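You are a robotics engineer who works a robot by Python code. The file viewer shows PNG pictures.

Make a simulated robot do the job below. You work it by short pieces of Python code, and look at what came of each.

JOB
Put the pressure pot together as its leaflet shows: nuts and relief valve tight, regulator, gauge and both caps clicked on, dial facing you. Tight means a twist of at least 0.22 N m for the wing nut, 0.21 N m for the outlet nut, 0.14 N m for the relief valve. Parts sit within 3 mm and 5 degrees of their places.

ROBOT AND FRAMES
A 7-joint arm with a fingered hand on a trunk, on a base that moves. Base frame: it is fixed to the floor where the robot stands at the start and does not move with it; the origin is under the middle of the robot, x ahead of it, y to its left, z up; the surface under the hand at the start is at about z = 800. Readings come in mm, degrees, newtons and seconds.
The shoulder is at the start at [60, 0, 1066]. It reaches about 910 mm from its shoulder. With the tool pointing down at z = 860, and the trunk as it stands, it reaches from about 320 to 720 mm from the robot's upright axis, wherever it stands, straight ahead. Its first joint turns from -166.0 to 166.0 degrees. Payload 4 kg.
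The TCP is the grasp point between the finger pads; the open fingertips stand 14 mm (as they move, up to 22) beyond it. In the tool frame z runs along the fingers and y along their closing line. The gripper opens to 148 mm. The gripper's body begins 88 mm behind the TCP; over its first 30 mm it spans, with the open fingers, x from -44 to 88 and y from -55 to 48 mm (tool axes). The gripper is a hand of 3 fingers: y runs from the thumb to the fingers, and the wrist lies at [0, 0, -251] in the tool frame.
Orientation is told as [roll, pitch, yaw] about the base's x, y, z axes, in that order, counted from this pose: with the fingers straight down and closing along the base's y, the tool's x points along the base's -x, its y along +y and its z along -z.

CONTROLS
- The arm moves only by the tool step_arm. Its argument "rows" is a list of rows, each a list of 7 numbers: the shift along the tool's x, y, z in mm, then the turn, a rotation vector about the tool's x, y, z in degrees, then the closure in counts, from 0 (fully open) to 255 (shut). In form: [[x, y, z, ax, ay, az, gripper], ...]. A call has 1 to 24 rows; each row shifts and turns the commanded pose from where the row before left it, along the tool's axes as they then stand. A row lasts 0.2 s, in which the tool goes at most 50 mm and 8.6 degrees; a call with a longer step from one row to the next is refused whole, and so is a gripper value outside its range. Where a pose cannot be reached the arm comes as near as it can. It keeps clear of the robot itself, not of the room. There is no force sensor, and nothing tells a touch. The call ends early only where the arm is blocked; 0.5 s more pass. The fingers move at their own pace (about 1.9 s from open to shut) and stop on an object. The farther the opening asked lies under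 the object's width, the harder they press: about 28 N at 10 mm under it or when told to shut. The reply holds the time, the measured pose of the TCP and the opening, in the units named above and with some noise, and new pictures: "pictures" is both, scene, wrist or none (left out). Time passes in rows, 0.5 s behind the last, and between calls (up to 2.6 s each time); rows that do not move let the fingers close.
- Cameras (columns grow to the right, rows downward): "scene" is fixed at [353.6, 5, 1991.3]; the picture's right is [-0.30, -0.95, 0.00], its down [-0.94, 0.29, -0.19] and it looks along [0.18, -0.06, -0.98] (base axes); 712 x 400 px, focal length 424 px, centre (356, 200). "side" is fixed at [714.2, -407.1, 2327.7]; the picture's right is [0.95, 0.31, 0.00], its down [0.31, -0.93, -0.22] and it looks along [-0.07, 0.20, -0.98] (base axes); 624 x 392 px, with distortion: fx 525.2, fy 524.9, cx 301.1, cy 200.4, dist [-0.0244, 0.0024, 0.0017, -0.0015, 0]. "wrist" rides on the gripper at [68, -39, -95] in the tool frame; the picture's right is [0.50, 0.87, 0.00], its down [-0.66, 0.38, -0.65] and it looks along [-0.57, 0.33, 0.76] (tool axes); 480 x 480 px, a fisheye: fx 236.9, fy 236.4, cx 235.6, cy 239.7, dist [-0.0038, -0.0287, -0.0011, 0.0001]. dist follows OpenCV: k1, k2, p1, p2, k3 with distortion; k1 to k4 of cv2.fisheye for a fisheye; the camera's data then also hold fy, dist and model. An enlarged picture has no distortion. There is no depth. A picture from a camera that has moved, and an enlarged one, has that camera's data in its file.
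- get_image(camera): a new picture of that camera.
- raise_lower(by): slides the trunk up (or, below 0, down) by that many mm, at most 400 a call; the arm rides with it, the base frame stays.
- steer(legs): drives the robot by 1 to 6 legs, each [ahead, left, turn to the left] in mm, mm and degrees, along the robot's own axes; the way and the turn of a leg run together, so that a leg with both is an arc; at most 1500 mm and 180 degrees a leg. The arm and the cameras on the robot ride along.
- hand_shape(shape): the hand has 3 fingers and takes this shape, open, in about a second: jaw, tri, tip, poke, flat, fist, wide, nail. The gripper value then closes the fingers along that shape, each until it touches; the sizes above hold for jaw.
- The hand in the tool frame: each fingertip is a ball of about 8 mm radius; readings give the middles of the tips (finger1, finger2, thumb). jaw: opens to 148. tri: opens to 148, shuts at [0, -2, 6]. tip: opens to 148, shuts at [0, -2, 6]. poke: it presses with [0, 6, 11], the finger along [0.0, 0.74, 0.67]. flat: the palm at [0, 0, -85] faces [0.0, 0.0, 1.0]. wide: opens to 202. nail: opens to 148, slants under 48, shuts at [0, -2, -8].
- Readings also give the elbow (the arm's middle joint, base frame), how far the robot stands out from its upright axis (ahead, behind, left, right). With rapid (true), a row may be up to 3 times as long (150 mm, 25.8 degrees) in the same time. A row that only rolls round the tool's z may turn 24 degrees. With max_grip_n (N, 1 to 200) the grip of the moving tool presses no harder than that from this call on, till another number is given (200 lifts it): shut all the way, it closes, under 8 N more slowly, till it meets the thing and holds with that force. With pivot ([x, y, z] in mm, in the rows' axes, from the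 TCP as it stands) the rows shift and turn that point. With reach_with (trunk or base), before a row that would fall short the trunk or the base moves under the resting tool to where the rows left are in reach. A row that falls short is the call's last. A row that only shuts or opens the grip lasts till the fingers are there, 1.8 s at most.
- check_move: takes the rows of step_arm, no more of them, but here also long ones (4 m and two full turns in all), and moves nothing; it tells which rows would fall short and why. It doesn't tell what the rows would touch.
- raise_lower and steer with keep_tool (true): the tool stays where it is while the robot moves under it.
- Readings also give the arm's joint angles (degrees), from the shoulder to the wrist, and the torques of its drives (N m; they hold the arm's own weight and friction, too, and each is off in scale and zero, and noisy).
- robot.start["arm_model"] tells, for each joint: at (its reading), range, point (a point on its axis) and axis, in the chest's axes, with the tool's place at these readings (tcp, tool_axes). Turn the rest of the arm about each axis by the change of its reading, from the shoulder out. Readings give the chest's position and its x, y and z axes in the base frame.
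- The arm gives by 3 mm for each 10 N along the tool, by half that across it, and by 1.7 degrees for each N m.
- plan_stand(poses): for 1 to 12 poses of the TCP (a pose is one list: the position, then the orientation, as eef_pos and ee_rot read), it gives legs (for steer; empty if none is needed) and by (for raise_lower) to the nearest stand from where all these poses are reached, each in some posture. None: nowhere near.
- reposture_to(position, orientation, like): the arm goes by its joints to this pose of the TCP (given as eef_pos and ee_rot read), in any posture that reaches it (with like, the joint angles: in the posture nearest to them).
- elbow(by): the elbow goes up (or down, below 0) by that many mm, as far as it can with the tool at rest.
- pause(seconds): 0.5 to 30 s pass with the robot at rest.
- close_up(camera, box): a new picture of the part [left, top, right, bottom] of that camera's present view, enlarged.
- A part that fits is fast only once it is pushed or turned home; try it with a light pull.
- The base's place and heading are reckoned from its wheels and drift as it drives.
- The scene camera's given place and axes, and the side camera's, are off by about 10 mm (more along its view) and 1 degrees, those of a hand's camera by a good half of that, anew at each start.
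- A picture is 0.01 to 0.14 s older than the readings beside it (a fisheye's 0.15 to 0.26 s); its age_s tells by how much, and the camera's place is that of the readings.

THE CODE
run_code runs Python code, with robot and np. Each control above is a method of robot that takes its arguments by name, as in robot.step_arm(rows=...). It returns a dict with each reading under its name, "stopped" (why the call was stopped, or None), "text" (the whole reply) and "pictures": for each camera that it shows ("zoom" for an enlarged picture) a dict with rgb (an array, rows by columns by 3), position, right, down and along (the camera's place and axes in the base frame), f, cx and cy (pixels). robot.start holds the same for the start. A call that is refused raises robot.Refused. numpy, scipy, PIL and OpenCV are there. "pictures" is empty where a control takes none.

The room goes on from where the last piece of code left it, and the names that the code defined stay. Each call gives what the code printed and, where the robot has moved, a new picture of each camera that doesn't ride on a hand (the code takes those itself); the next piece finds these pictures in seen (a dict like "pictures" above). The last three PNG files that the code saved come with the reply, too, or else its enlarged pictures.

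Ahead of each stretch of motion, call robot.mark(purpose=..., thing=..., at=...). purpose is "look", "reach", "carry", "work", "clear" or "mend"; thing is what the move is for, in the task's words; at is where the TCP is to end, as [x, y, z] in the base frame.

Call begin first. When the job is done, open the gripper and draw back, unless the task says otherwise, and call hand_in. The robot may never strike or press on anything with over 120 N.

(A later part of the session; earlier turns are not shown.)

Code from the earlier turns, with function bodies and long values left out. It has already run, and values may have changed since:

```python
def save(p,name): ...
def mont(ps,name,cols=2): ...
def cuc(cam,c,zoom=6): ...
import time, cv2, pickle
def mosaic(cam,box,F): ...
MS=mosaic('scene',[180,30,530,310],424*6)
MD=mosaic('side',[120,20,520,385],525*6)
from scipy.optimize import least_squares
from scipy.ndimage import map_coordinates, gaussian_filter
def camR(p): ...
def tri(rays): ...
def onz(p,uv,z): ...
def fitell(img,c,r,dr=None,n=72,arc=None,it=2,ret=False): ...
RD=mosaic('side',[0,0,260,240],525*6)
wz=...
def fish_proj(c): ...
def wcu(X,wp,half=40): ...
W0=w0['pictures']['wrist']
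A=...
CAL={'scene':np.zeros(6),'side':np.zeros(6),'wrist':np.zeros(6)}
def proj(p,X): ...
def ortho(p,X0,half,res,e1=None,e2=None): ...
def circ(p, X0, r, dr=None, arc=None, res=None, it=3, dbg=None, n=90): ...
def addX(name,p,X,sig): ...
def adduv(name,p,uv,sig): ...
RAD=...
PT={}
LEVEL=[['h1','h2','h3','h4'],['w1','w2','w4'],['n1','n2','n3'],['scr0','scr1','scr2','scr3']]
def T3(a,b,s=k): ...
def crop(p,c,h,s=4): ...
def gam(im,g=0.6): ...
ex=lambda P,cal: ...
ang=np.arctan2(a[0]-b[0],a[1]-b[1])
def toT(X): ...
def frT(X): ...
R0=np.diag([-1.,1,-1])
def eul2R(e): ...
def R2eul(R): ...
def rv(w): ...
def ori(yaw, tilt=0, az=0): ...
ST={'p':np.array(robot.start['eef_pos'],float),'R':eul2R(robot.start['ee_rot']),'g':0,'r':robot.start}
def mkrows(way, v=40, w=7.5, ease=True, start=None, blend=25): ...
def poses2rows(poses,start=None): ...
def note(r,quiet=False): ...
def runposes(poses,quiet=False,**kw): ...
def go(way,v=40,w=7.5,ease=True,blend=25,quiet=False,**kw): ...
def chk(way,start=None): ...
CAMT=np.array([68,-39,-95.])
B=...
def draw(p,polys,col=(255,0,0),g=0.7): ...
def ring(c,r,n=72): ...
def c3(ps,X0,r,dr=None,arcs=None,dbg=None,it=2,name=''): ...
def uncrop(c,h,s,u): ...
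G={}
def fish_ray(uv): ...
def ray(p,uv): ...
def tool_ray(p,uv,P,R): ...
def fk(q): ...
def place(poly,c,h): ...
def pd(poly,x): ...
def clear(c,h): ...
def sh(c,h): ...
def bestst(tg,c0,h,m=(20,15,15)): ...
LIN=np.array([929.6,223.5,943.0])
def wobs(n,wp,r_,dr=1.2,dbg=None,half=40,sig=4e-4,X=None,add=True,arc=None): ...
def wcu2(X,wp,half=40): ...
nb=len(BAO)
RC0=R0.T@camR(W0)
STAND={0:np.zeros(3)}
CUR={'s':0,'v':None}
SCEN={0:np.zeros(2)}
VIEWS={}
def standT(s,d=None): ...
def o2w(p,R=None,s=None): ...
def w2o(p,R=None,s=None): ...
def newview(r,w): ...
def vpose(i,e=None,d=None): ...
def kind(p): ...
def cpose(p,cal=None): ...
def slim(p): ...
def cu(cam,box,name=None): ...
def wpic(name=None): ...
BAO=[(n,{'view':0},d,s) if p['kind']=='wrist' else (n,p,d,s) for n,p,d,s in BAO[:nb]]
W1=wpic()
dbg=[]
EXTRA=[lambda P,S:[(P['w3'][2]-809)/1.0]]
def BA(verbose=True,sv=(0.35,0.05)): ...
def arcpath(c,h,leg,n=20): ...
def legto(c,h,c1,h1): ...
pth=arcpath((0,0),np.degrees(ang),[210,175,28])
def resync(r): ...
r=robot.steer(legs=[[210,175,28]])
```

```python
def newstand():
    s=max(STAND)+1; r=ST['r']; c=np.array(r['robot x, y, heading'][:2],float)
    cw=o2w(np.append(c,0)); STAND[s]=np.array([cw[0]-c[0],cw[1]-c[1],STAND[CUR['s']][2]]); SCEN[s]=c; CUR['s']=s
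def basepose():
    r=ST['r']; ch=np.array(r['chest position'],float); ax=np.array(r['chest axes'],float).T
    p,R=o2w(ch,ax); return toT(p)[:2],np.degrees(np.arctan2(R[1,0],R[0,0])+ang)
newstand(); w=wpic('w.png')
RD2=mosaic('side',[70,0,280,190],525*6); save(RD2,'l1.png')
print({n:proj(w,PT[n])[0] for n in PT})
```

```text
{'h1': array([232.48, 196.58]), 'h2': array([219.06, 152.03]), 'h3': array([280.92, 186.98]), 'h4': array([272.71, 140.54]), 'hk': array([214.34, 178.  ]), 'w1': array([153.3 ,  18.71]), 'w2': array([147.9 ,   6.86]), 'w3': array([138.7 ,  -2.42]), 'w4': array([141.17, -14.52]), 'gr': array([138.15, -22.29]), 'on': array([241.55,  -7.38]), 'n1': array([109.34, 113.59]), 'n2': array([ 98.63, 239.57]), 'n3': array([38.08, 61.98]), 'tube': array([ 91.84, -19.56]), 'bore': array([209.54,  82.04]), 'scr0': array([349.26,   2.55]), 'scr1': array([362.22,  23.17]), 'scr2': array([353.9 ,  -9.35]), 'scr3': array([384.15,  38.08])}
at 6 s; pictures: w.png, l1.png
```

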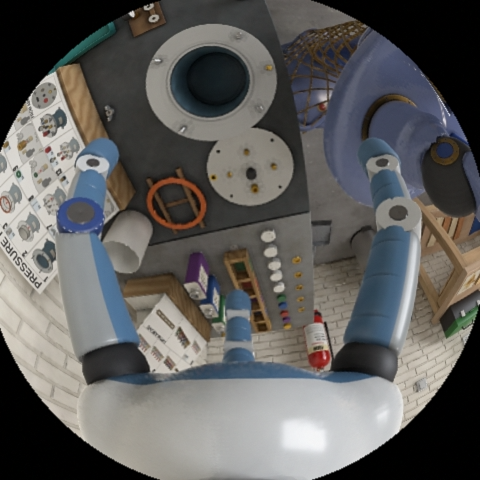

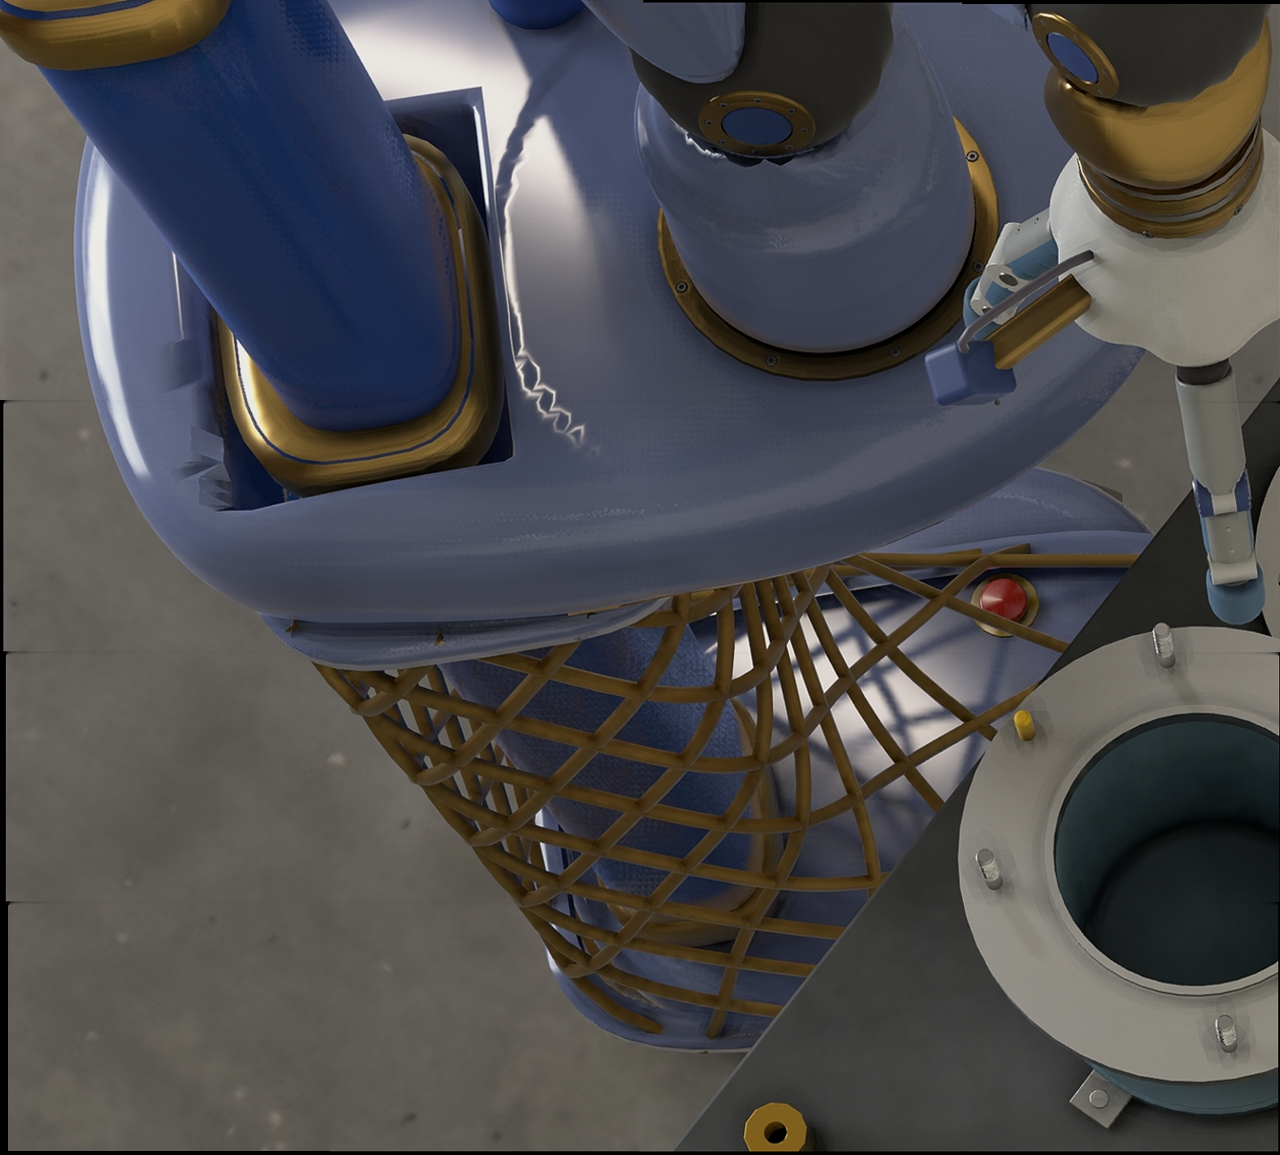

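```python
def addfix(n,X,r_,dr=1.0,ps=None,sig=1e-4,arcs=None):
    ps=ps or [MS,MD]; X,_=c3(ps,X,r_,dr=dr,name=n,arcs=arcs); PT[n]=X
    for i,p in enumerate(ps): addX(n,p,circ(p,X,r_,dr=dr,arc=None if arcs is None else arcs[i])[0],sig)
addfix('gask',[752,235.6,817],71,1.5); addfix('port',G['port'],5.5); addfix('flange',[471.4,19.4,949.6],109.6,1.5); addfix('knob',G['knob'],9.5,0.8,sig=3e-4)
RAD.update(gask=71,port=5.5,flange=109.7,knob=9.5,h1=4.75,h2=4.75,h3=4.75,h4=4.75,hk=5.3,w1=4.25,w2=4.25,w3=4.25,w4=4.25,bore=65.8,n1=4.3,gr=5.35,on=5.4)
def wlook(names,w=None,dr0=4,sig=4e-4,out='l0.png',add=True):
    # two passes: common shift first, then fine fit
    w=w or CUR['w']; dbg=[]; res={}
    for n in names:
        r_=RAD[n]; o,_=cpose(w); half=max(40,1.35*237*r_/np.linalg.norm(PT[n]-o))
        p=wcu2(PT[n],w,half); X=PT[n]
        X=tmatch(p,X,r_,dr0)
        c,rr,e=circ(p,X,r_,dr=0.8 if r_<20 else 1.5,dbg=dbg); print(n,'d',c-PT[n],'r',round(rr,2),'e',round(e,2)); res[n]=c
        if add and e<0.12 and abs(rr-r_)<max(0.25,0.012*r_): addX(n,p,c,sig)
        else: print('   not used')
    mont(dbg,out,min(5,len(dbg))); return res
def tmatch(p,X,r_,dr0):
    o,R=cpose(p); res=max(0.1,np.linalg.norm(X-o)/p['f']); im,back,m=ortho(p,X,r_+dr0+3*res,res)
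    g=gaussian_filter(im.astype(float),(1,1,0)); gy,gx=np.gradient(g,axis=(0,1)); th=np.linspace(0,2*np.pi,48,endpoint=False); n=int(dr0/res)
    S=np.zeros((2*n+1,2*n+1))
    for t in th:
        a=int(round(m+r_/res*np.cos(t)));b=int(round(m+r_/res*np.sin(t)))
        S+=np.sqrt(np.linalg.norm(gx[b-n:b+n+1,a-n:a+n+1]*np.cos(t)+gy[b-n:b+n+1,a-n:a+n+1]*np.sin(t),axis=2))
    j,i=np.unravel_index(S.argmax(),S.shape); return back((m+i-n,m+j-n))
_=wlook(['h1','h2','h3','h4','hk','port','gask','flange','bore','n1'],dr0=8)
BA(); print(basepose())
```

```text
gask [752.38 235.61 817.06] T [650.51 445.45 817.06] r [(np.float64(70.83), np.float64(0.08)), (np.float64(70.87), np.float64(0.01))] miss [0.02 0.02]
port [542.04 306.71 826.36] T [428.57 451.89 826.36] r [(np.float64(5.5), np.float64(0.0)), (np.float64(5.49), np.float64(0.0))] miss [0.01 0.01]
flange [471.42  19.39 949.52] T [445.12 156.48 949.52] r [(np.float64(109.51), np.float64(0.06)), (np.float64(109.54), np.float64(0.08))] miss [0.02 0.02]
knob [525.11 257.62 846.24] T [426.75 399.99 846.24] r [(np.float64(9.74), np.float64(0.15)), (np.float64(9.78), np.float64(0.17))] miss [0.03 0.03]
h1 d [ 1.57 -1.63  0.  ] r 4.72 e 0.0
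h2 d [ 0.8  -1.88  0.  ] r 4.72 e 0.0
h3 d [ 1.74 -1.    0.  ] r 4.7 e 0.0
h4 d [ 0.94 -0.86  0.  ] r 4.72 e 0.0
hk d [ 1.12 -2.03  0.  ] r 5.29 e 0.0
port d [ 1.63 -1.44  0.  ] r 5.48 e 0.0
gask d [ 1.49 -2.87  0.  ] r 70.87 e 0.0
flange d [-0.03 -1.83  0.  ] r 109.75 e 0.04
bore d [-0.26 -1.63  0.  ] r 65.64 e 0.01
n1 d [-0.7  -3.06  0.  ] r 4.17 e 0.0
cost 8.6 n 75 wrist [-0.4   5.44 -4.01 -0.4  -0.02 -0.04] sd [1.52 1.89 2.44 0.08 0.21 0.23] stands {1: array([-0.85,  0.26,  0.33])} [1.62 1.58 0.07]
view 0 [-0.08  0.05  0.15  0.02 -0.    0.  ]
view 1 [ 0.09 -0.04  0.06  0.01 -0.01 -0.  ]
view 2 [-0.    0.   -0.19 -0.03 -0.    0.  ]
bore [471.83  19.47 953.  ] [1.99 2.14 1.29] [0.3, 0.2, 0.4]
flange [471.85  19.45 950.05] [2.   2.14 1.29] [0.6, 0.1, 0.9]
gask [752.99 236.19 817.28] [3.57 3.67 1.24] [0.1, 0.1, 0.2]
gr [ 434.78 -388.47  818.79] [2.61 2.76 1.08] [0.3, 0.2, 0.3, 0.4]
h1 [609.94 300.04 808.44] [3.16 3.08 1.26] [0.2, 0.4, 0.7]
h2 [567.82 174.23 808.45] [2.67 2.7  1.25] [0.2, 0.3, 0.2]
h3 [484.11 342.22 808.45] [2.84 2.62 1.26] [0.3, 0.6, 0.3, 0.1]
h4 [442.01 216.36 808.43] [2.29 2.16 1.25] [0.0, 0.2, 0.2, 0.6, 0.6]
hk [618.67 227.17 808.48] [3.   3.01 1.29] [0.2, 0.0, 0.3]
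knob [525.64 257.89 847.33] [2.72 2.68 2.13] [0.2, 0.2]
n1 [725.05 -81.14 811.94] [3.1  3.5  1.14] [0.1, 0.1, 0.3, 0.4, 0.2]
n2 [1088.7   176.15  811.94] [4.93 5.33 1.15] [0.1, 0.1]
n3 [ 797.52 -433.23  811.93] [3.95 4.47 1.14] [0.2, 0.2]
on [ 303.01 -145.51  828.1 ] [1.49 1.51 1.14] [0.2, 0.3, 0.5, 0.1]
port [542.42 307.33 826.61] [2.92 2.8  1.35] [0.1, 0.1, 0.1]
scr0 [125.88 -34.55 900.98] [0.76 0.54 1.6 ] [0.3, 0.4]
scr1 [131.05  22.72 900.97] [0.77 0.55 1.6 ] [0.2, 0.4]
scr2 [ 81.94 -71.25 900.98] [0.9  0.48 1.6 ] [0.4, 0.5]
scr3 [ 93.67  66.42 900.98] [0.95 0.45 1.6 ] [0.9, 1.4]
tube [ 473.37 -408.63 1003.69] [2.75 2.94 1.43] [0.2, 0.2]
w1 [ 490.77 -205.26  816.81] [2.26 2.51 1.06] [0.3, 0.4, 0.1, 0.9]
w2 [ 479.61 -249.55  816.79] [2.32 2.56 1.05] [0.3, 0.3, 0.2, 0.0]
w3 [ 477.97 -305.63  808.78] [2.47 2.7  1.  ] [0.1, 0.2, 0.2, 0.2]
w4 [ 448.8  -342.68  816.79] [2.49 2.68 1.05] [0.2, 0.3, 0.2, 0.3]
(array([ 88.2 , 252.95]), np.float64(45.18034247686041))
at 6 s; pictures: l0.png
```

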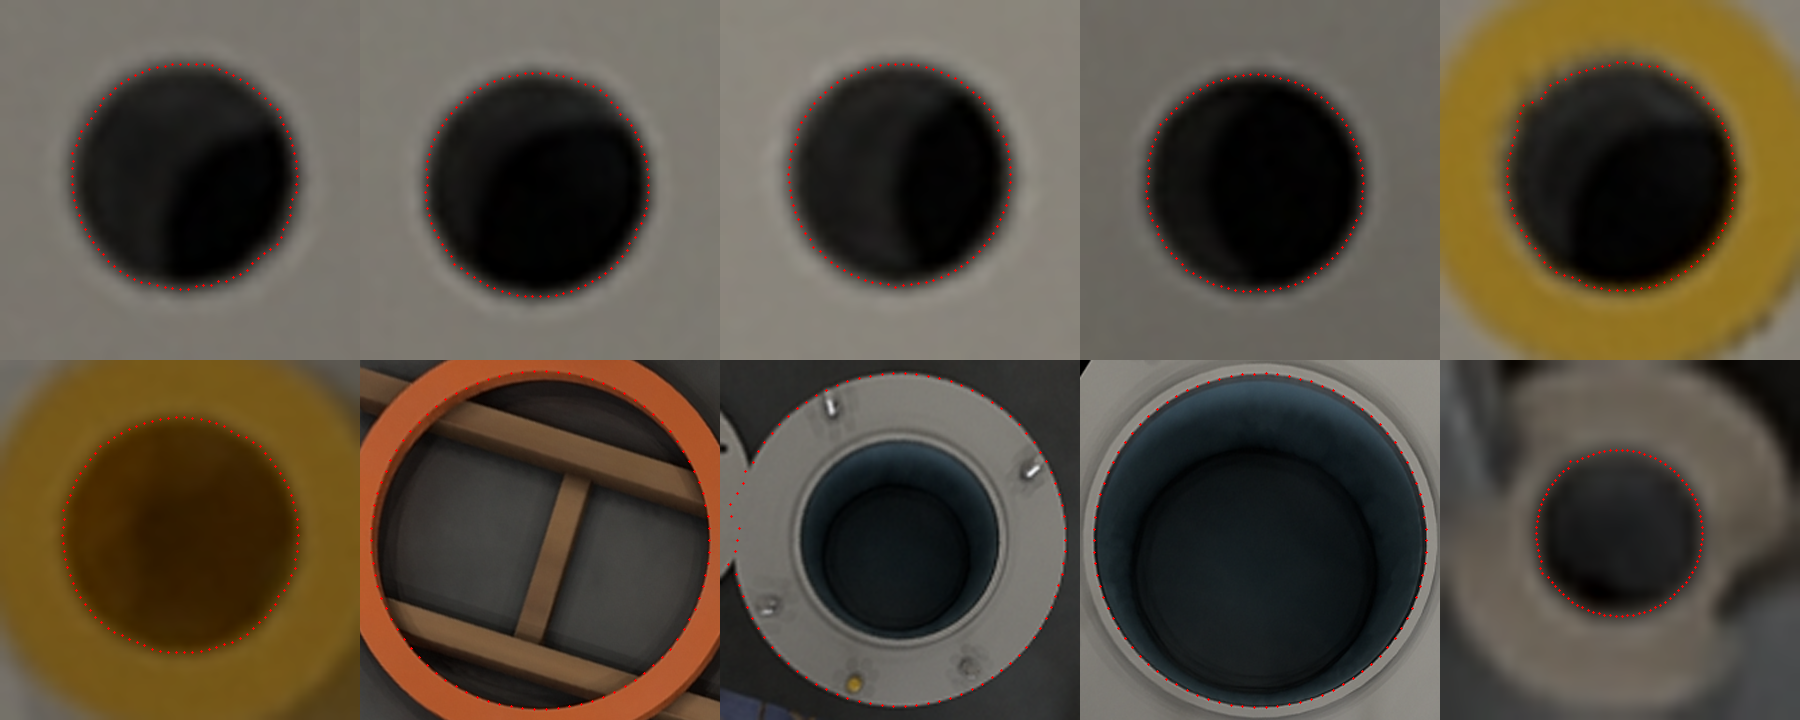

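```python
def tipsW(r=None,v=None):
    r=r or ST['r']; P,R=vpose(CUR['v'] if v is None else v); return [P+R@np.array(t) for t in r['fingertips']]
def facing(p,X,half,res):
    o,R=cpose(p); a=(X-o)/np.linalg.norm(X-o); e1=np.cross(R[:,1],a); e1/=np.linalg.norm(e1); e2=np.cross(a,e1)
    return ortho(p,X,half,res,e1,e2)
ims=[]; TP=tipsW()
TZ=[wcu2(X,CUR['w']) for X in TP]
for p,X in zip(TZ,TP):
    im,back,m=facing(p,X,20,0.1); im=im.copy(); cv2.circle(im,(m,m),80,(255,0,0),1); cv2.circle(im,(m,m),2,(255,0,0),-1); ims.append(im)
T0=tipsW(robot.start,0)
for p,X in [(MS,T0[1]),(MS,T0[0]),(RD,T0[0]),(RD,T0[1]),(RD,T0[2]),(RD2,TP[2])]:
    im,back,m=facing(p,X,20,0.1); im=im.copy(); cv2.circle(im,(m,m),80,(255,0,0),1); cv2.circle(im,(m,m),2,(255,0,0),-1); ims.append(im)
mont(ims,'l0.png',3)
```

```text
at 6 s; pictures: l0.png
```

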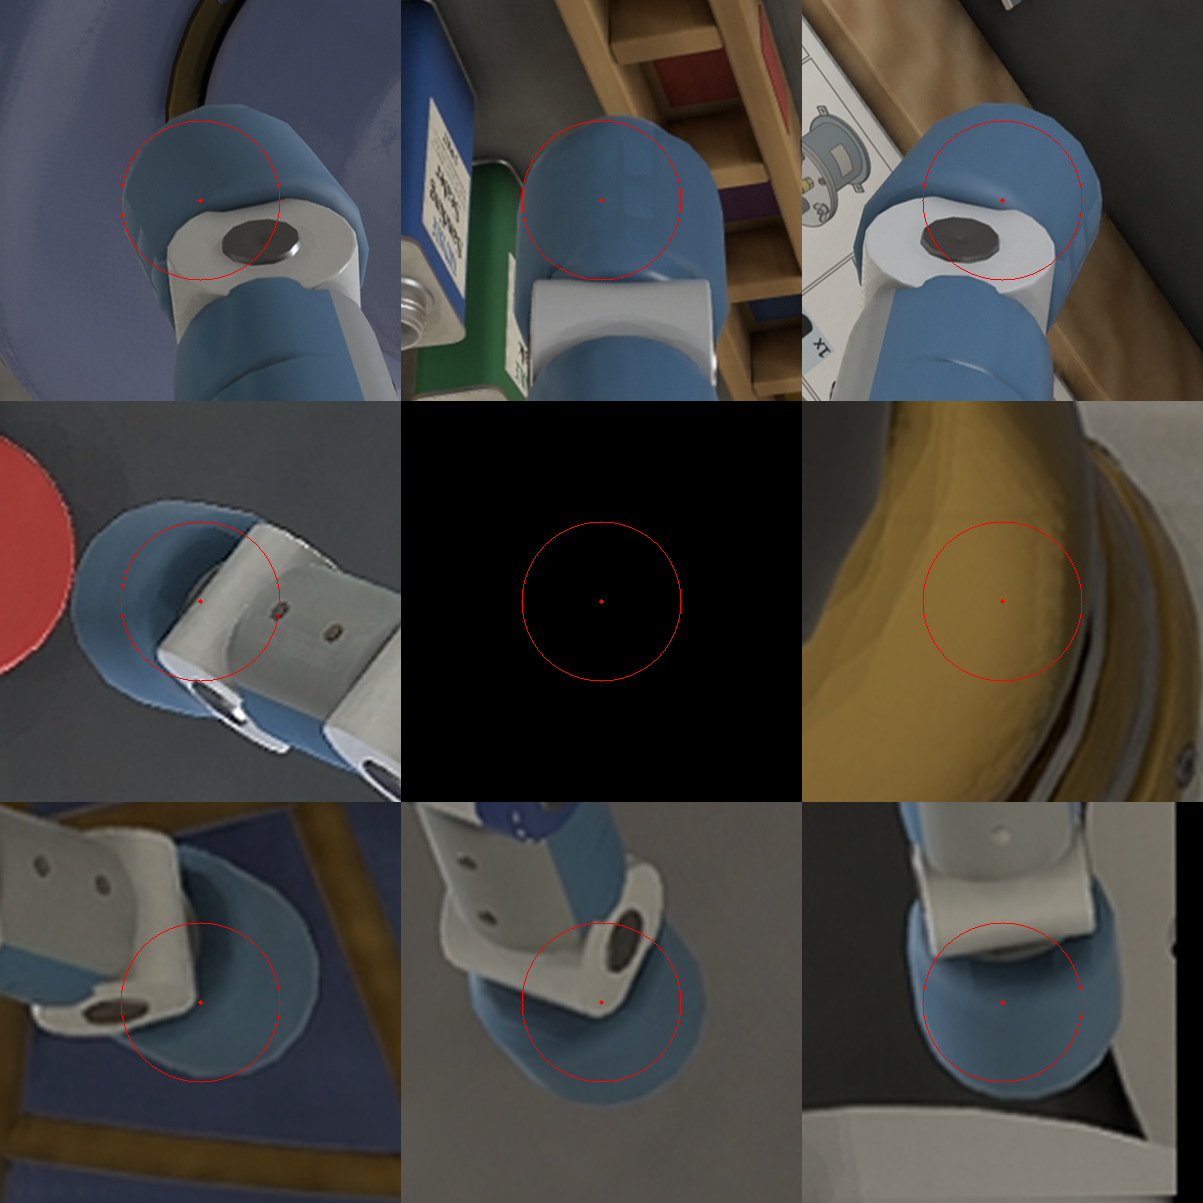

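```python
for nm,p,X,t,off in zip(['f1','f2','th'],TZ,TP,ST['r']['fingertips'],[(2.2,.2),(1.9,1.6),(.1,.1)]):
    im,back,m=facing(p,X,20,0.1); Y=back((m+off[0]*10,m+off[1]*10)); addX(nm,p,Y,6e-3); PT[nm]=Y
TIPC={'f1':(2,[71.3,40.5,5.9]),'f2':(2,[-71.2,40.5,6.2]),'th':(2,[0.6,-82.1,5.6])}
def ex_tips(P,S):
    out=[]
    for n,(v,t) in TIPC.items():
        Pv,Rv=vpose(v,np.zeros(6),S[VIEWS[v]['s']]); out+=list((P[n]-Pv-Rv@np.array(t))/0.5)
    return out
EXTRA.append(ex_tips); EXTRA[0]=lambda P,S:[(P['w3'][2]-809)/2.5]
BA(False); print([(n,PT[n]) for n in ['bore','flange','h1','n2','w3']]); POT=toT(PT['bore'])[:2]
c,h=basepose(); print(c,h,POT)
leg=legto(c,h,(190,267),h); pth=arcpath(c,h,leg); print(leg,[np.round(clear(*q)) for q in pth[::4]])
LIN,_=c3([MS,MD],LIN,64.2,dr=1.0,name='liner')
```

```text
cost 9.3 n 78 wrist [-1.57  4.79 -2.57 -0.38  0.01 -0.04] sd [0.74 0.73 1.01 0.07 0.13 0.15] stands {1: array([-0.84,  0.64,  0.33])} [1.01 1.3  0.07]
[('bore', array([473.06,  19.58, 950.64])), ('flange', array([473.09,  19.56, 947.68])), ('h1', array([611.3 , 300.76, 805.8 ])), ('n2', array([1091.07,  176.78,  809.16])), ('w3', array([ 479.29, -306.18,  806.13]))]
[ 88.1  253.31] 45.17862147748426 [446.63 157.14]
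[81.54274217592732, -62.628653180565024, 0.0] [array([ 93., 105., 216.]), array([ 80.,  88., 196.]), array([ 67.,  72., 175.]), array([ 54.,  56., 155.]), array([ 41.,  39., 135.]), array([ 28.,  23., 114.])]
liner [933.74 224.91 940.89] T [827.06 488.29 940.89] r [(np.float64(64.41), np.float64(0.08)), (np.float64(63.72), np.float64(0.14))] miss [0.38 0.38]
at 6 s; pictures: none, as the robot has not moved
```

```python
r=robot.steer(legs=[leg]); print(r['text']); resync(r)
newstand(); w=wpic('w.png'); print(basepose(),clear(*basepose()))
print({n:proj(w,PT[n])[0] for n in PT})
```

```text
clock: 7.5
eef_pos: [567.0, 73.5, 1257.9]
ee_rot: [0.0, 0.0, 27.7]
finger_gap: 147.8
shape: jaw
fingertips: [[71.3, 40.5, 5.9], [-71.2, 40.5, 6.2], [0.6, -82.1, 5.6]]
joint angles: [7.4, -15.6, -40.0, 103.8, -9.9, 88.3, -136.1]
joint torques: [0.31, -1.96, 1.74, -7.19, -0.1, -0.09, 0.01]
elbow: [263.2, 181.9, 1483.4]
trunk travel left (down, up): [-586.0, 4.0]
robot x, y, heading: [261.3, 196.1, 27.8]
stands out: [297.0, 322.0, 324.0, 344.0]
chest position: [259.1, 197.2, 1152.3]
chest axes: [[0.8844, 0.4666, 0.0003], [-0.4666, 0.8844, -0.0002], [-0.0004, 0.0, 1.0]]
t 7.5 pos [567.0, 73.5, 1257.9] rot [0.0, 0.0, 27.7] err [0. 0. 0.] [0. 0. 0.] gap 147.8 q [7.4, -15.6, -40.0, 103.8, -9.9, 88.3, -136.1] tau [0.31, -1.96, 1.74, -7.19, -0.1, -0.09, 0.01] chest [259.1, 197.2, 1152.3]  
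(array([189.  , 265.34]), np.float64(45.160745097648345)) (29.714407965515495, 22.869650940342012, np.float64(115.2792722567687))
{'h1': array([267.23, 184.25]), 'h2': array([257.58, 137.02]), 'h3': array([315.86, 175.89]), 'h4': array([311.44, 128.42]), 'hk': array([250.4 , 164.03]), 'w1': array([195.72,  -1.18]), 'w2': array([189.82, -12.54]), 'w3': array([178.89, -21.39]), 'w4': array([181.73, -31.94]), 'gr': array([177.9 , -38.65]), 'on': array([286.03, -14.65]), 'n1': array([140.74,  91.15]), 'n2': array([116.08, 230.03]), 'n3': array([59.76, 37.49]), 'tube': array([139.68, -42.41]), 'bore': array([267.82,  60.43]), 'scr0': array([384.75,   8.26]), 'scr1': array([396.38,  27.3 ]), 'scr2': array([386.94,  -1.19]), 'scr3': array([414.02,  42.45]), 'gask': array([208.16, 192.93]), 'port': array([292.64, 178.07]), 'flange': array([267.57,  60.5 ]), 'knob': array([292.  , 162.73]), 'f1': array([474.26, 136.38]), 'f2': array([362.69, 267.19]), 'th': array([294.89,  67.54])}
at 7 s; pictures: scene, side, w.png
```

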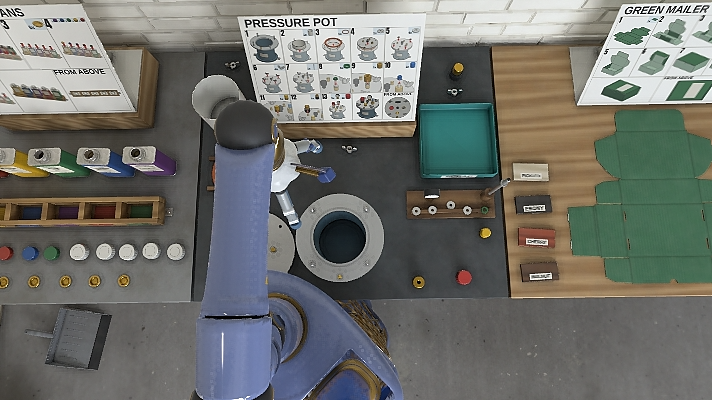

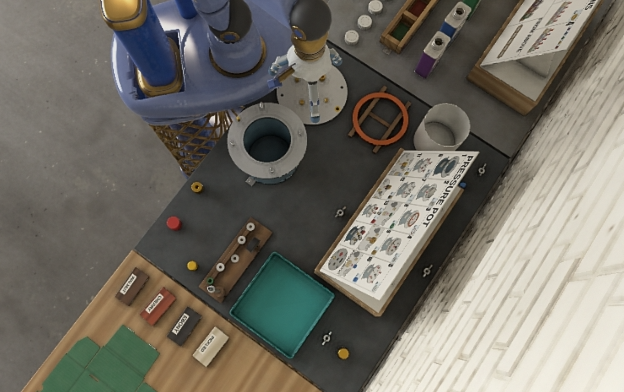

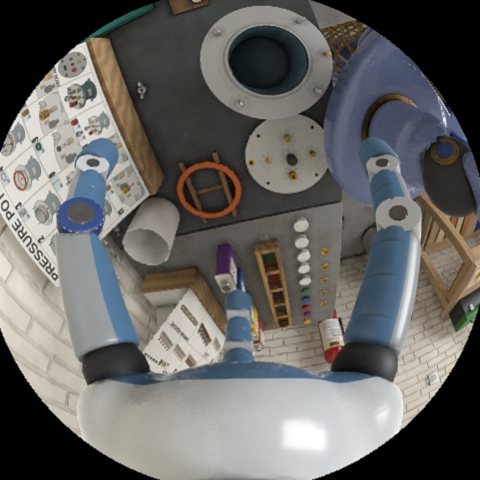

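```python
_=wlook(['h1','h2','h3','h4','hk','port','gask','flange','bore'],dr0=5); BA(False)
LIN,_=c3([MS,MD],LIN,64.3,dr=1.0,name='liner')
def gw(way,**kw):
    ww=[]
    for t in way:
        p=None if t[0] is None else w2o(t[0]); R=None if len(t)<2 or t[1] is None else standT(CUR['s'])[0].T@t[1]
        ww.append((p,R)+tuple(t[2:]))
    if kw.pop('check',False): return chk(ww)
    return go(ww,**kw)
def here(): return o2w(np.array(ST['r']['eef_pos']),eul2R(ST['r']['ee_rot']))
def cmd(): return o2w(ST['p'],ST['R'])
RL=ori(-47)
way=[(frT([700,455,1130]),ori(-25)),(np.append(LIN[:2],1000),RL)]
print(gw(way+[(np.append(LIN[:2],936),RL)],check=True))
```

```text
h1 d [-3.22 -1.33  0.  ] r 4.73 e 0.0
h2 d [-3.23 -1.27  0.  ] r 4.72 e 0.0
h3 d [-3.16 -1.42  0.  ] r 4.69 e 0.01
h4 d [-3.18 -1.32  0.  ] r 4.7 e 0.0
hk d [-3.23 -1.25  0.  ] r 5.3 e 0.01
port d [-3.21 -1.5   0.  ] r 5.48 e 0.0
gask d [-3.2  -1.31  0.  ] r 70.96 e 0.0
flange d [-2.96 -1.61  0.  ] r 109.79 e 0.06
bore d [-3.09 -1.26  0.  ] r 65.71 e 0.0
cost 10.7 n 87 wrist [-1.56  4.81 -2.57 -0.37  0.01 -0.04] sd [0.74 0.72 1.01 0.07 0.13 0.15] stands {1: array([-0.81,  0.6 ,  0.33]), 2: array([2.4 , 2.73, 0.3 ])} [1.01 1.29 0.07 1.13 1.49 0.08]
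liner [933.66 224.6  940.46] T [827.08 487.96 940.46] r [(np.float64(64.36), np.float64(0.09)), (np.float64(64.41), np.float64(0.08))] miss [0.01 0.01]
every row is in reach
fingertips at the last pose, as now bent (base frame): [[914.0, 299.0, 931.0], [1010.0, 195.0, 931.0], [872.0, 163.0, 931.0]]
at 7 s; pictures: scene, side, l0.png
```

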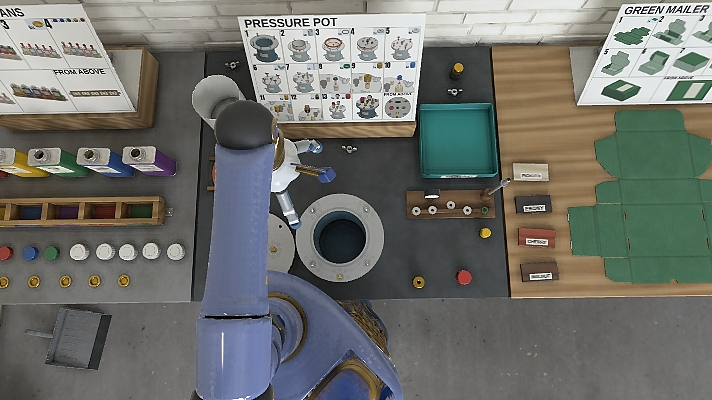

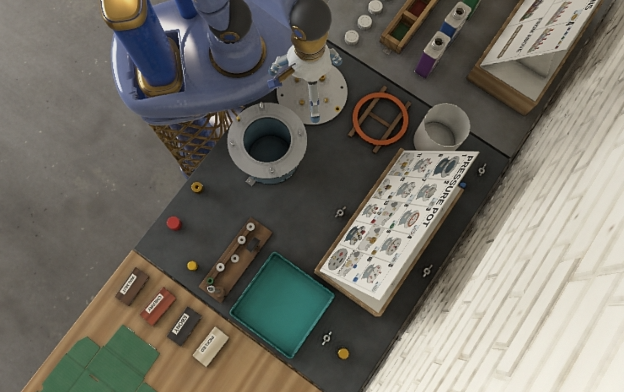

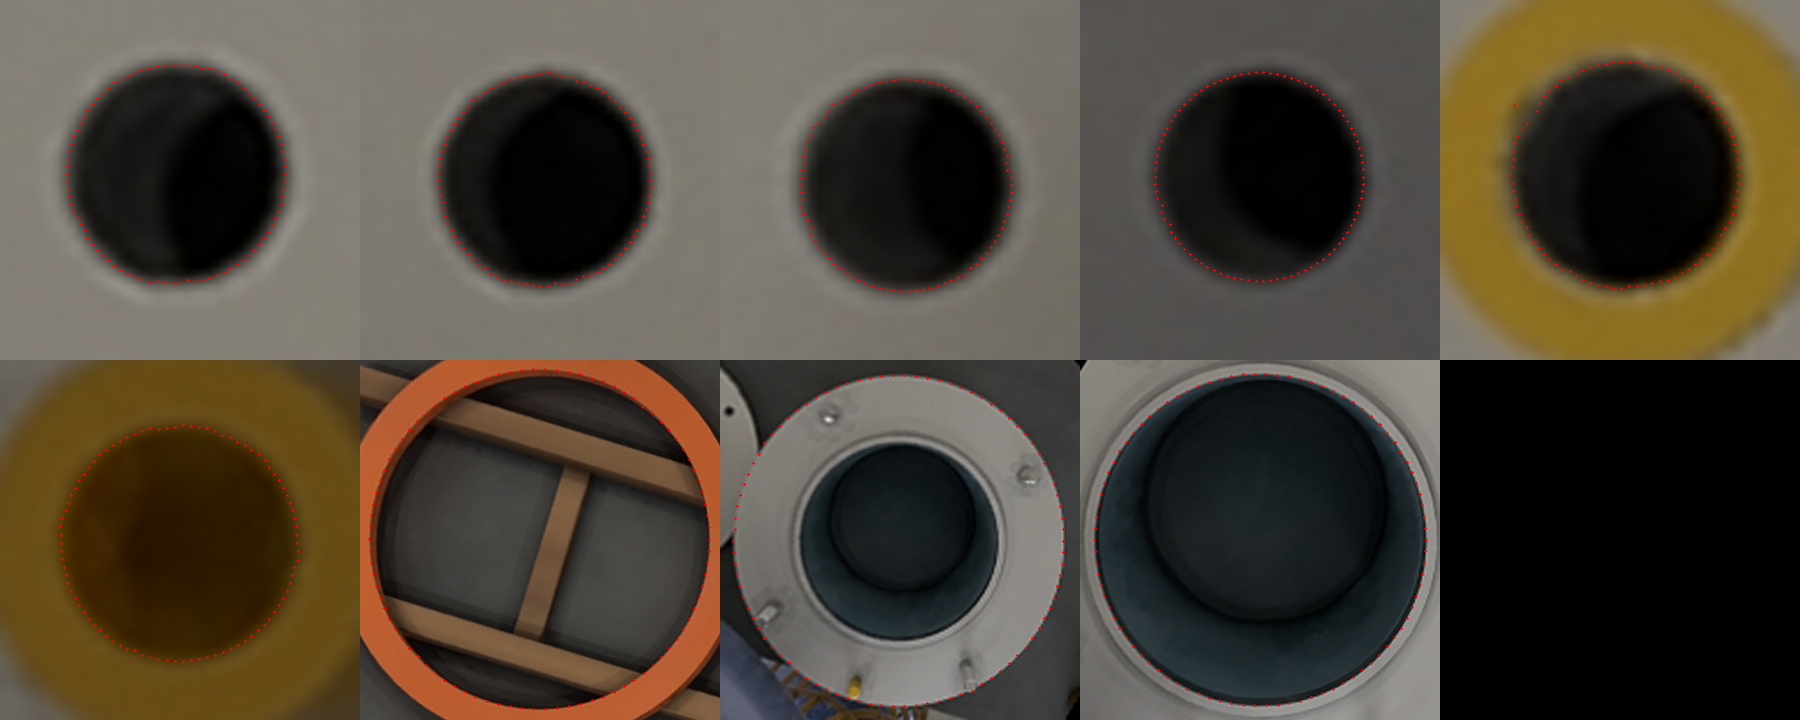

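```python
robot.mark(purpose='reach',thing='liner',at=[float(x) for x in w2o(np.append(LIN[:2],936))])
gw(way)
w=wpic('w.png'); print(ST['r']['elbow'],ST['r']['stands out'],ST['r']['trunk travel left (down, up)'])
print({n:proj(w,PT[n])[0] for n in ['n2','gask','hk','h1']}, w['position']-(np.array(ST['r']['eef_pos'])+eul2R(ST['r']['ee_rot'])@CAMT))
```

```text
t 11.4 pos [932.1, 219.2, 1002.2] rot [-0.1, -0.1, -47.2] err [0.72 0.88 2.2 ] [-0.14  0.01  0.1 ] gap 147.8 q [15.0, 59.0, -32.7, 51.1, 28.4, 76.2, -55.6] tau [0.47, -17.09, -3.31, -6.89, -0.02, 0.07, -0.01] chest [259.6, 198.3, 1151.5]  
[613.8, 274.1, 1298.1] [674.0, 322.0, 324.0, 364.0] [-586.0, 4.0]
{'n2': array([236.24, 231.86]), 'gask': array([200.06,   3.12]), 'hk': array([168.44, -39.66]), 'h1': array([220.32, -52.15])} [-0.39 -0.83  0.05]
at 11 s; pictures: scene, side, w.png
```

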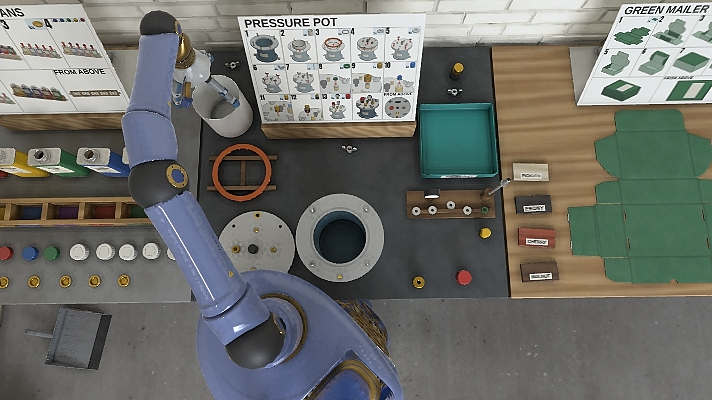

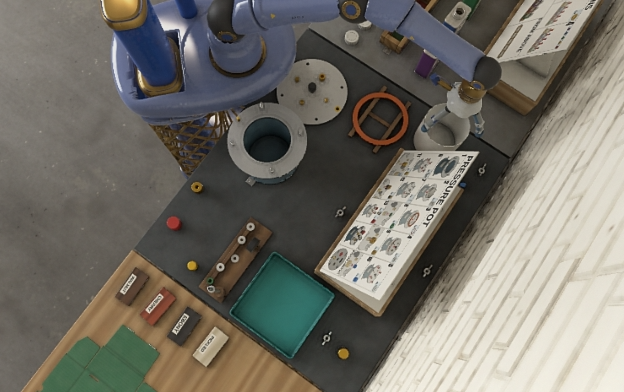

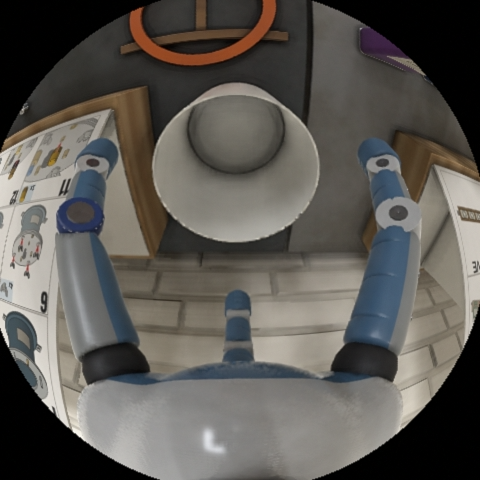

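```python
addfix('liner',LIN,64.4,1.0); RAD['liner']=64.4
dbg=[]
p=wcu2(LIN,w,100)
for dr in (3,1):
    c,rr,e=circ(p,LIN if dr==3 else c,64.4,dr=dr,dbg=dbg,arc=[[-230,10]] ); print(c-LIN,rr,e)
c2,rr,e=circ(p,c,63.4,dr=1,dbg=dbg,arc=[[40,170]]); print(c2-LIN,rr,e)
c3_,rr,e=circ(w,PT['gask'],71,dr=3,dbg=dbg,arc=[[200,380]]); print(c3_-PT['gask'],rr,e)
mont(dbg+[p['rgb']],'l0.png',3)
```

```text
liner [933.65 224.59 940.46] T [827.07 487.95 940.46] r [(np.float64(64.36), np.float64(0.08)), (np.float64(64.4), np.float64(0.08))] miss [0.01 0.01]
[ 3.74 -1.57  0.  ] 64.78683444157515 0.043307546760595075
[ 3.74 -1.56  0.  ] 64.78527241537203 0.06817519197651442
[ 3.77 -1.55  0.  ] 63.195159744602286 0.009248892718135853
[ 3.41 -2.06  0.  ] 70.47902091082422 0.12772107965477886
at 11 s; pictures: l0.png
```

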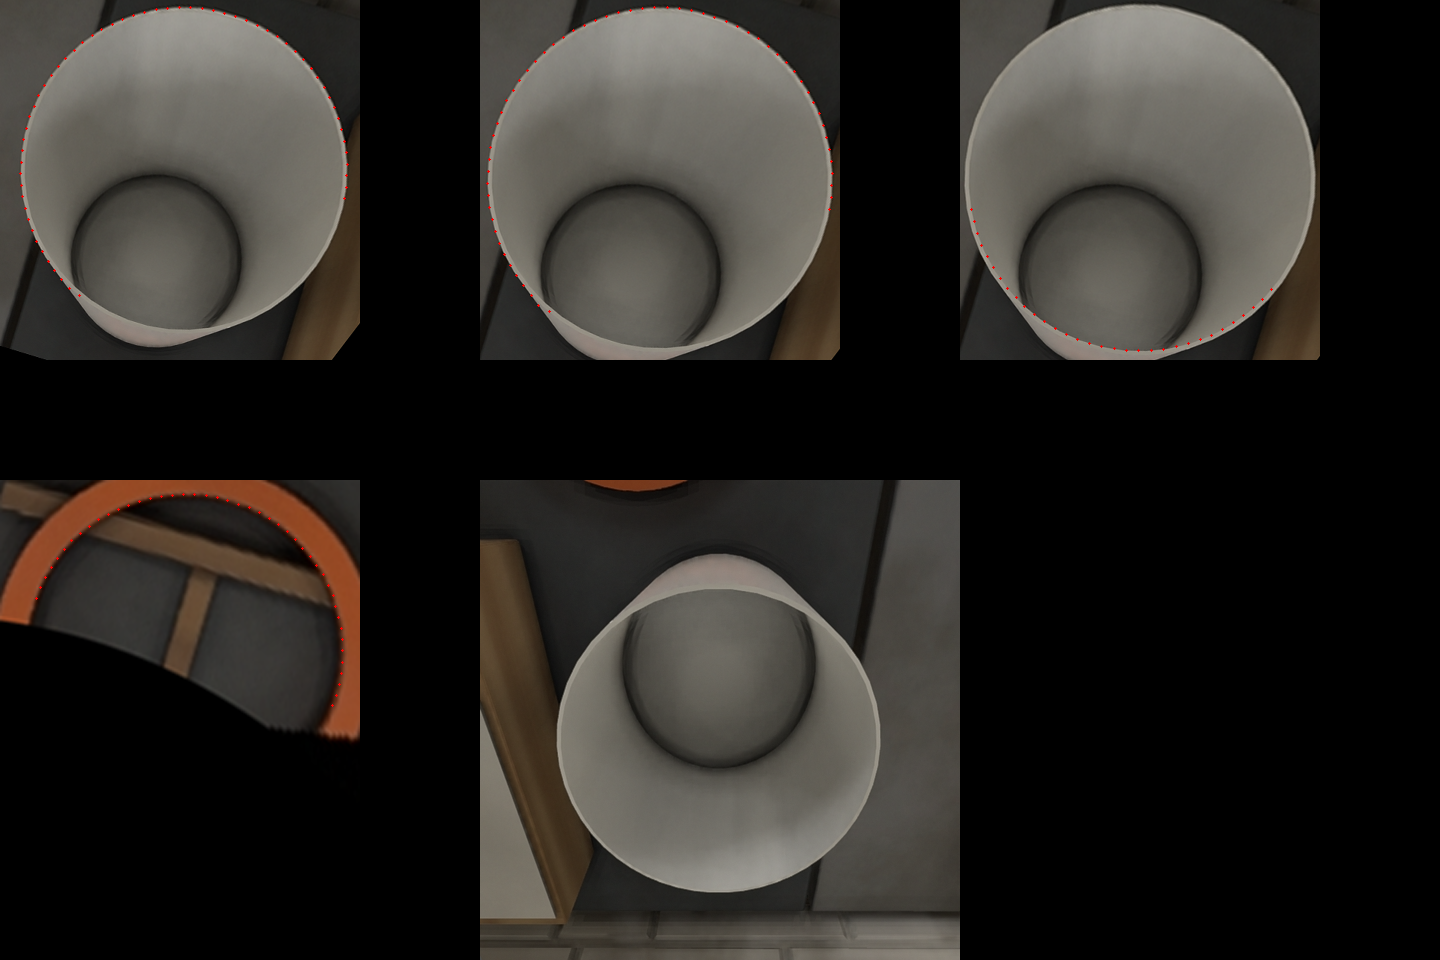

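```python
addX('liner',p,c,4e-4); addX('gask',w,c3_,3e-3)
def rel(Xw,Rw=None):
    # commanded pose (odometry frame) that puts the TCP, as the last view sees it, on Xw
    P,R=vpose(CUR['v']); V=VIEWS[CUR['v']]; Rz=standT(CUR['s'])[0]
    return V['cmd'][0]+Rz.T@(np.array(Xw)-P)
tg=rel([c[0],c[1],941.2-3.5]); print(tg,ST['p'])
gap2g=lambda d:255*(1-d/148.)
go([(tg+[0,0,25],None,0),(tg,None,0,20)],v=30)
go([(None,None,gap2g(118))],ease=False)
print(ST['r']['fingertips']); w=wpic('w.png')
```

```text
[934.39 215.85 935.5 ] [ 931.38  218.32 1000.  ]
t 12.5 pos [934.7, 216.4, 937.6] rot [-0.1, 0.0, -47.2] err [0.31 0.55 2.1 ] [-0.07  0.07  0.1 ] gap 147.8 q [15.8, 63.9, -30.6, 52.8, 29.1, 69.5, -56.4] tau [-0.18, -17.92, -3.32, -6.4, 0.07, -0.03, -0.07] chest [259.7, 198.3, 1151.5]  
t 14.0 pos [934.6, 216.5, 938.1] rot [-0.2, -0.2, -47.2] err [0.21 0.65 2.6 ] [-0.28  0.01  0.1 ] gap 125.9 q [15.7, 63.9, -30.7, 52.9, 29.1, 69.4, -56.3] tau [0.5, -16.92, -2.98, -5.49, 0.02, -0.06, -0.04] chest [259.5, 198.4, 1151.5]  
[[58.7, 35.4, 7.2], [-58.0, 34.3, 6.2], [-0.4, -70.0, 7.3]]
at 14 s; pictures: scene, side, w.png
```

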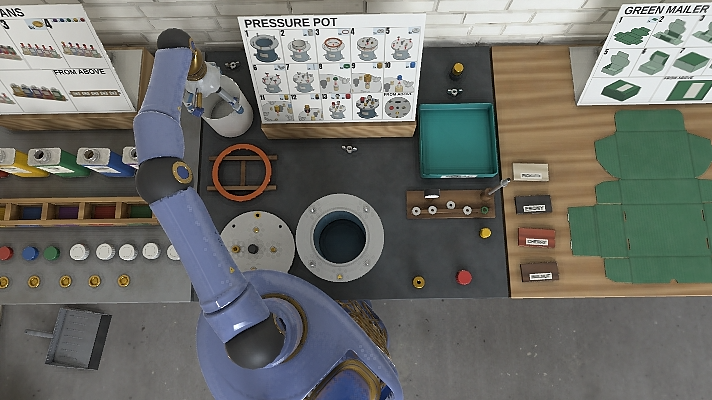

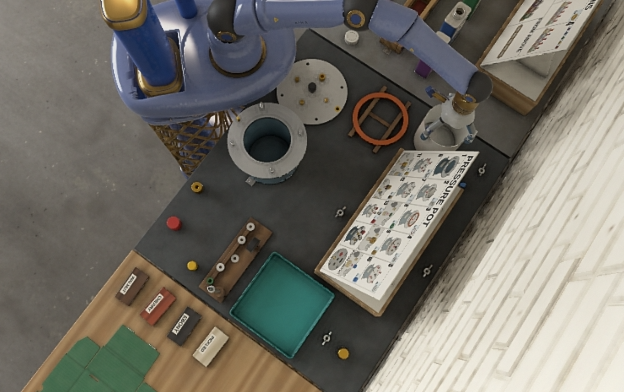

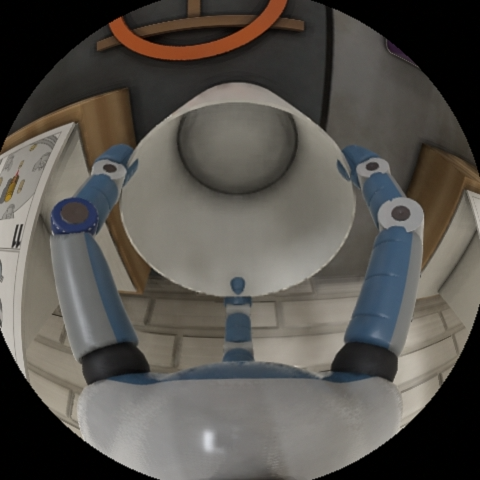

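```python
robot.mark(purpose='carry',thing='liner',at=[float(x) for x in w2o(np.append(PT['bore'][:2],972))])
P,_=cmd()
way=[(P+[0,0,45],RL,None,20),(frT([700,465,1075]),RL),(frT([570,310,1142]),RL),(np.append(PT['bore'][:2],1140),RL)]
print(gw(way+[(np.append(PT['bore'][:2],965),RL)],check=True))
gw(way,v=35)
w=wpic('w.png'); print(ST['r']['fingertips'],ST['r']['elbow'])
```

```text
every row is in reach
fingertips at the last pose, as now bent (base frame): [[456.0, 83.0, 959.0], [535.0, -4.0, 959.0], [419.0, -32.0, 959.0]]
t 18.5 pos [471.0, 16.6, 1140.9] rot [0.0, -0.1, -47.2] err [1.31 0.87 0.9 ] [-0.07 -0.07  0.1 ] gap 126.3 q [10.4, -29.5, -51.8, 128.0, -23.9, 72.7, -65.8] tau [0.22, 1.7, 3.36, -7.35, -0.04, 0.12, 0.0] chest [259.7, 198.2, 1151.5]  
[[60.3, 33.7, 6.9], [-58.6, 31.9, 7.1], [0.1, -70.6, 7.2]] [181.7, 154.9, 1455.7]
at 18 s; pictures: scene, side, w.png
```

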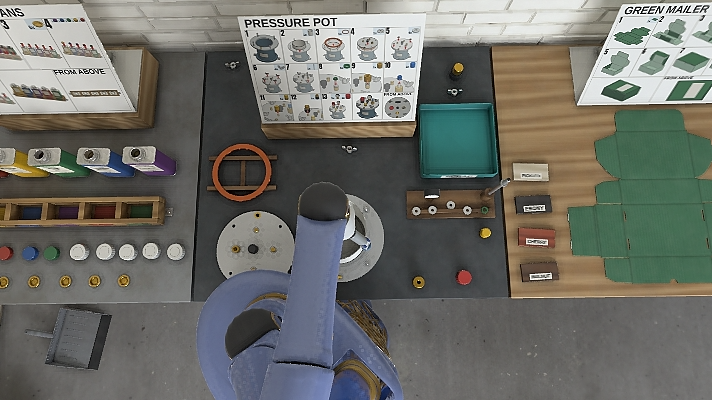

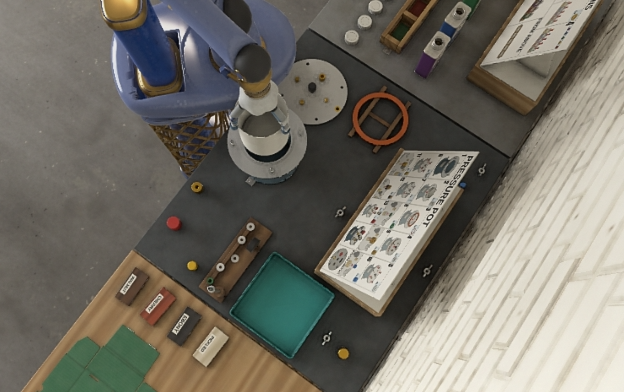

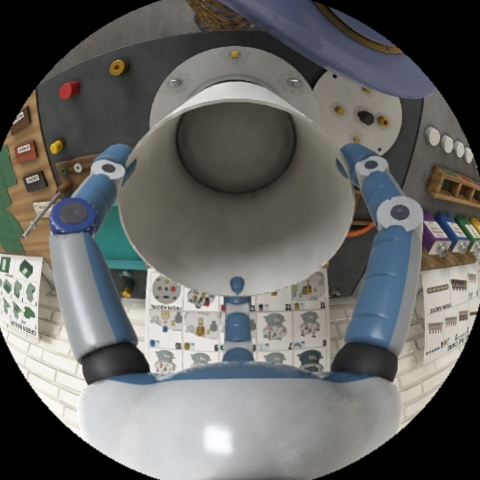

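```python
print({n:proj(w,PT[n])[0].round() for n in ['on','h1','h2','h3','h4','hk','port','w4','gr']})
_=wlook(['on','h2','hk','port','h3'],dr0=6,out='l1.png')
BA(False,sv=(0.9,0.07))
for v in VIEWS: print(v,VIEWS[v]['e'],'cmd-read',VIEWS[v]['cmd'][0]-VIEWS[v]['P'])
P,Rt=vpose(CUR['v']); dbg=[]
p=cu('wrist',[110,70,370,330])
for z in (-3.5,):
    c,rr,e=circ(p,P+[0,0,3.5],64.5,dr=2,dbg=dbg,arc=[[-130,-80],[-65,-10],[-215,-150]]); print('rim outer',c-P,rr,e)
    c,rr,e=circ(p,P+[0,0,3.5],63.3,dr=1.5,dbg=dbg,arc=[[60,150]]); print('rim inner',c-P,rr,e)
c,rr,e=circ(p,P+[0,0,-138],63,dr=4,dbg=dbg,arc=[[-230,20]]); print('floor',c-P,rr,e)
sd=cuc('side',(265,135),5); sc=cuc('scene',(345,235),4)
mont(dbg+[draw(sd,[ring(P+[0,0,3.5],64.5),ring(P+[0,0,3.5-143],64.5),ring(PT['bore'],65.8)]),draw(sc,[ring(P+[0,0,3.5],64.5),ring(P+[0,0,3.5-143],64.5),ring(PT['bore'],65.8)])],'l0.png',3)
print(P-PT['bore'])
```

```text
{'on': array([117.,  67.]), 'h1': array([381., 150.]), 'h2': array([327., 140.]), 'h3': array([392.,  94.]), 'h4': array([336.,  76.]), 'hk': array([352., 158.]), 'port': array([386., 123.]), 'w4': array([ 78., 167.]), 'gr': array([ 63., 171.])}
on d [ 0.15 -1.88  0.  ] r 5.26 e 0.04
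h2 d [-3.82 -6.34  0.  ] r 4.76 e 0.29
   not used
hk d [ 5.19 -3.24  0.  ] r 4.82 e 0.44
   not used
port d [-0.59 -3.04  0.  ] r 5.34 e 0.0
h3 d [0.2 0.5 0. ] r 4.39 e 0.54
   not used
cost 13.5 n 93 wrist [-1.79  4.3  -3.62 -0.36 -0.1   0.05] sd [0.77 0.85 0.97 0.07 0.09 0.12] stands {1: array([-0.  ,  0.49,  0.34]), 2: array([3.63, 3.6 , 0.31])} [1.17 1.22 0.09 1.46 1.5  0.08]
0 [-0.18  0.04  0.18  0.    0.   -0.  ] cmd-read [0. 0. 0.]
1 [ 0.17 -0.16  0.32  0.01 -0.01  0.01] cmd-read [ 0.4 -0.3  0. ]
2 [ 0.36  0.68 -0.36 -0.03 -0.02 -0.  ] cmd-read [0. 0. 0.]
3 [ 0.19 -0.45  0.09 -0.02 -0.01  0.01] cmd-read [0. 0. 0.]
4 [-1.01 -0.13 -0.7   0.   -0.   -0.01] cmd-read [-0.72 -0.88 -2.2 ]
5 [0. 0. 0. 0. 0. 0.] cmd-read [-0.21 -0.65 -2.6 ]
6 [ 0.76  0.6   0.6   0.04 -0.03 -0.01] cmd-read [-1.31 -0.87 -0.9 ]
rim outer [-2.52 -0.84  3.5 ] 64.07285967395602 0.06945900150055458
rim inner [-2.11 -1.01  3.5 ] 62.776803714002895 0.061890443014970625
floor [  -2.25   -1.12 -138.  ] 63.58107334578959 0.0167777722585151
[  2.27   3.07 191.74]
at 18 s; pictures: l1.png
```

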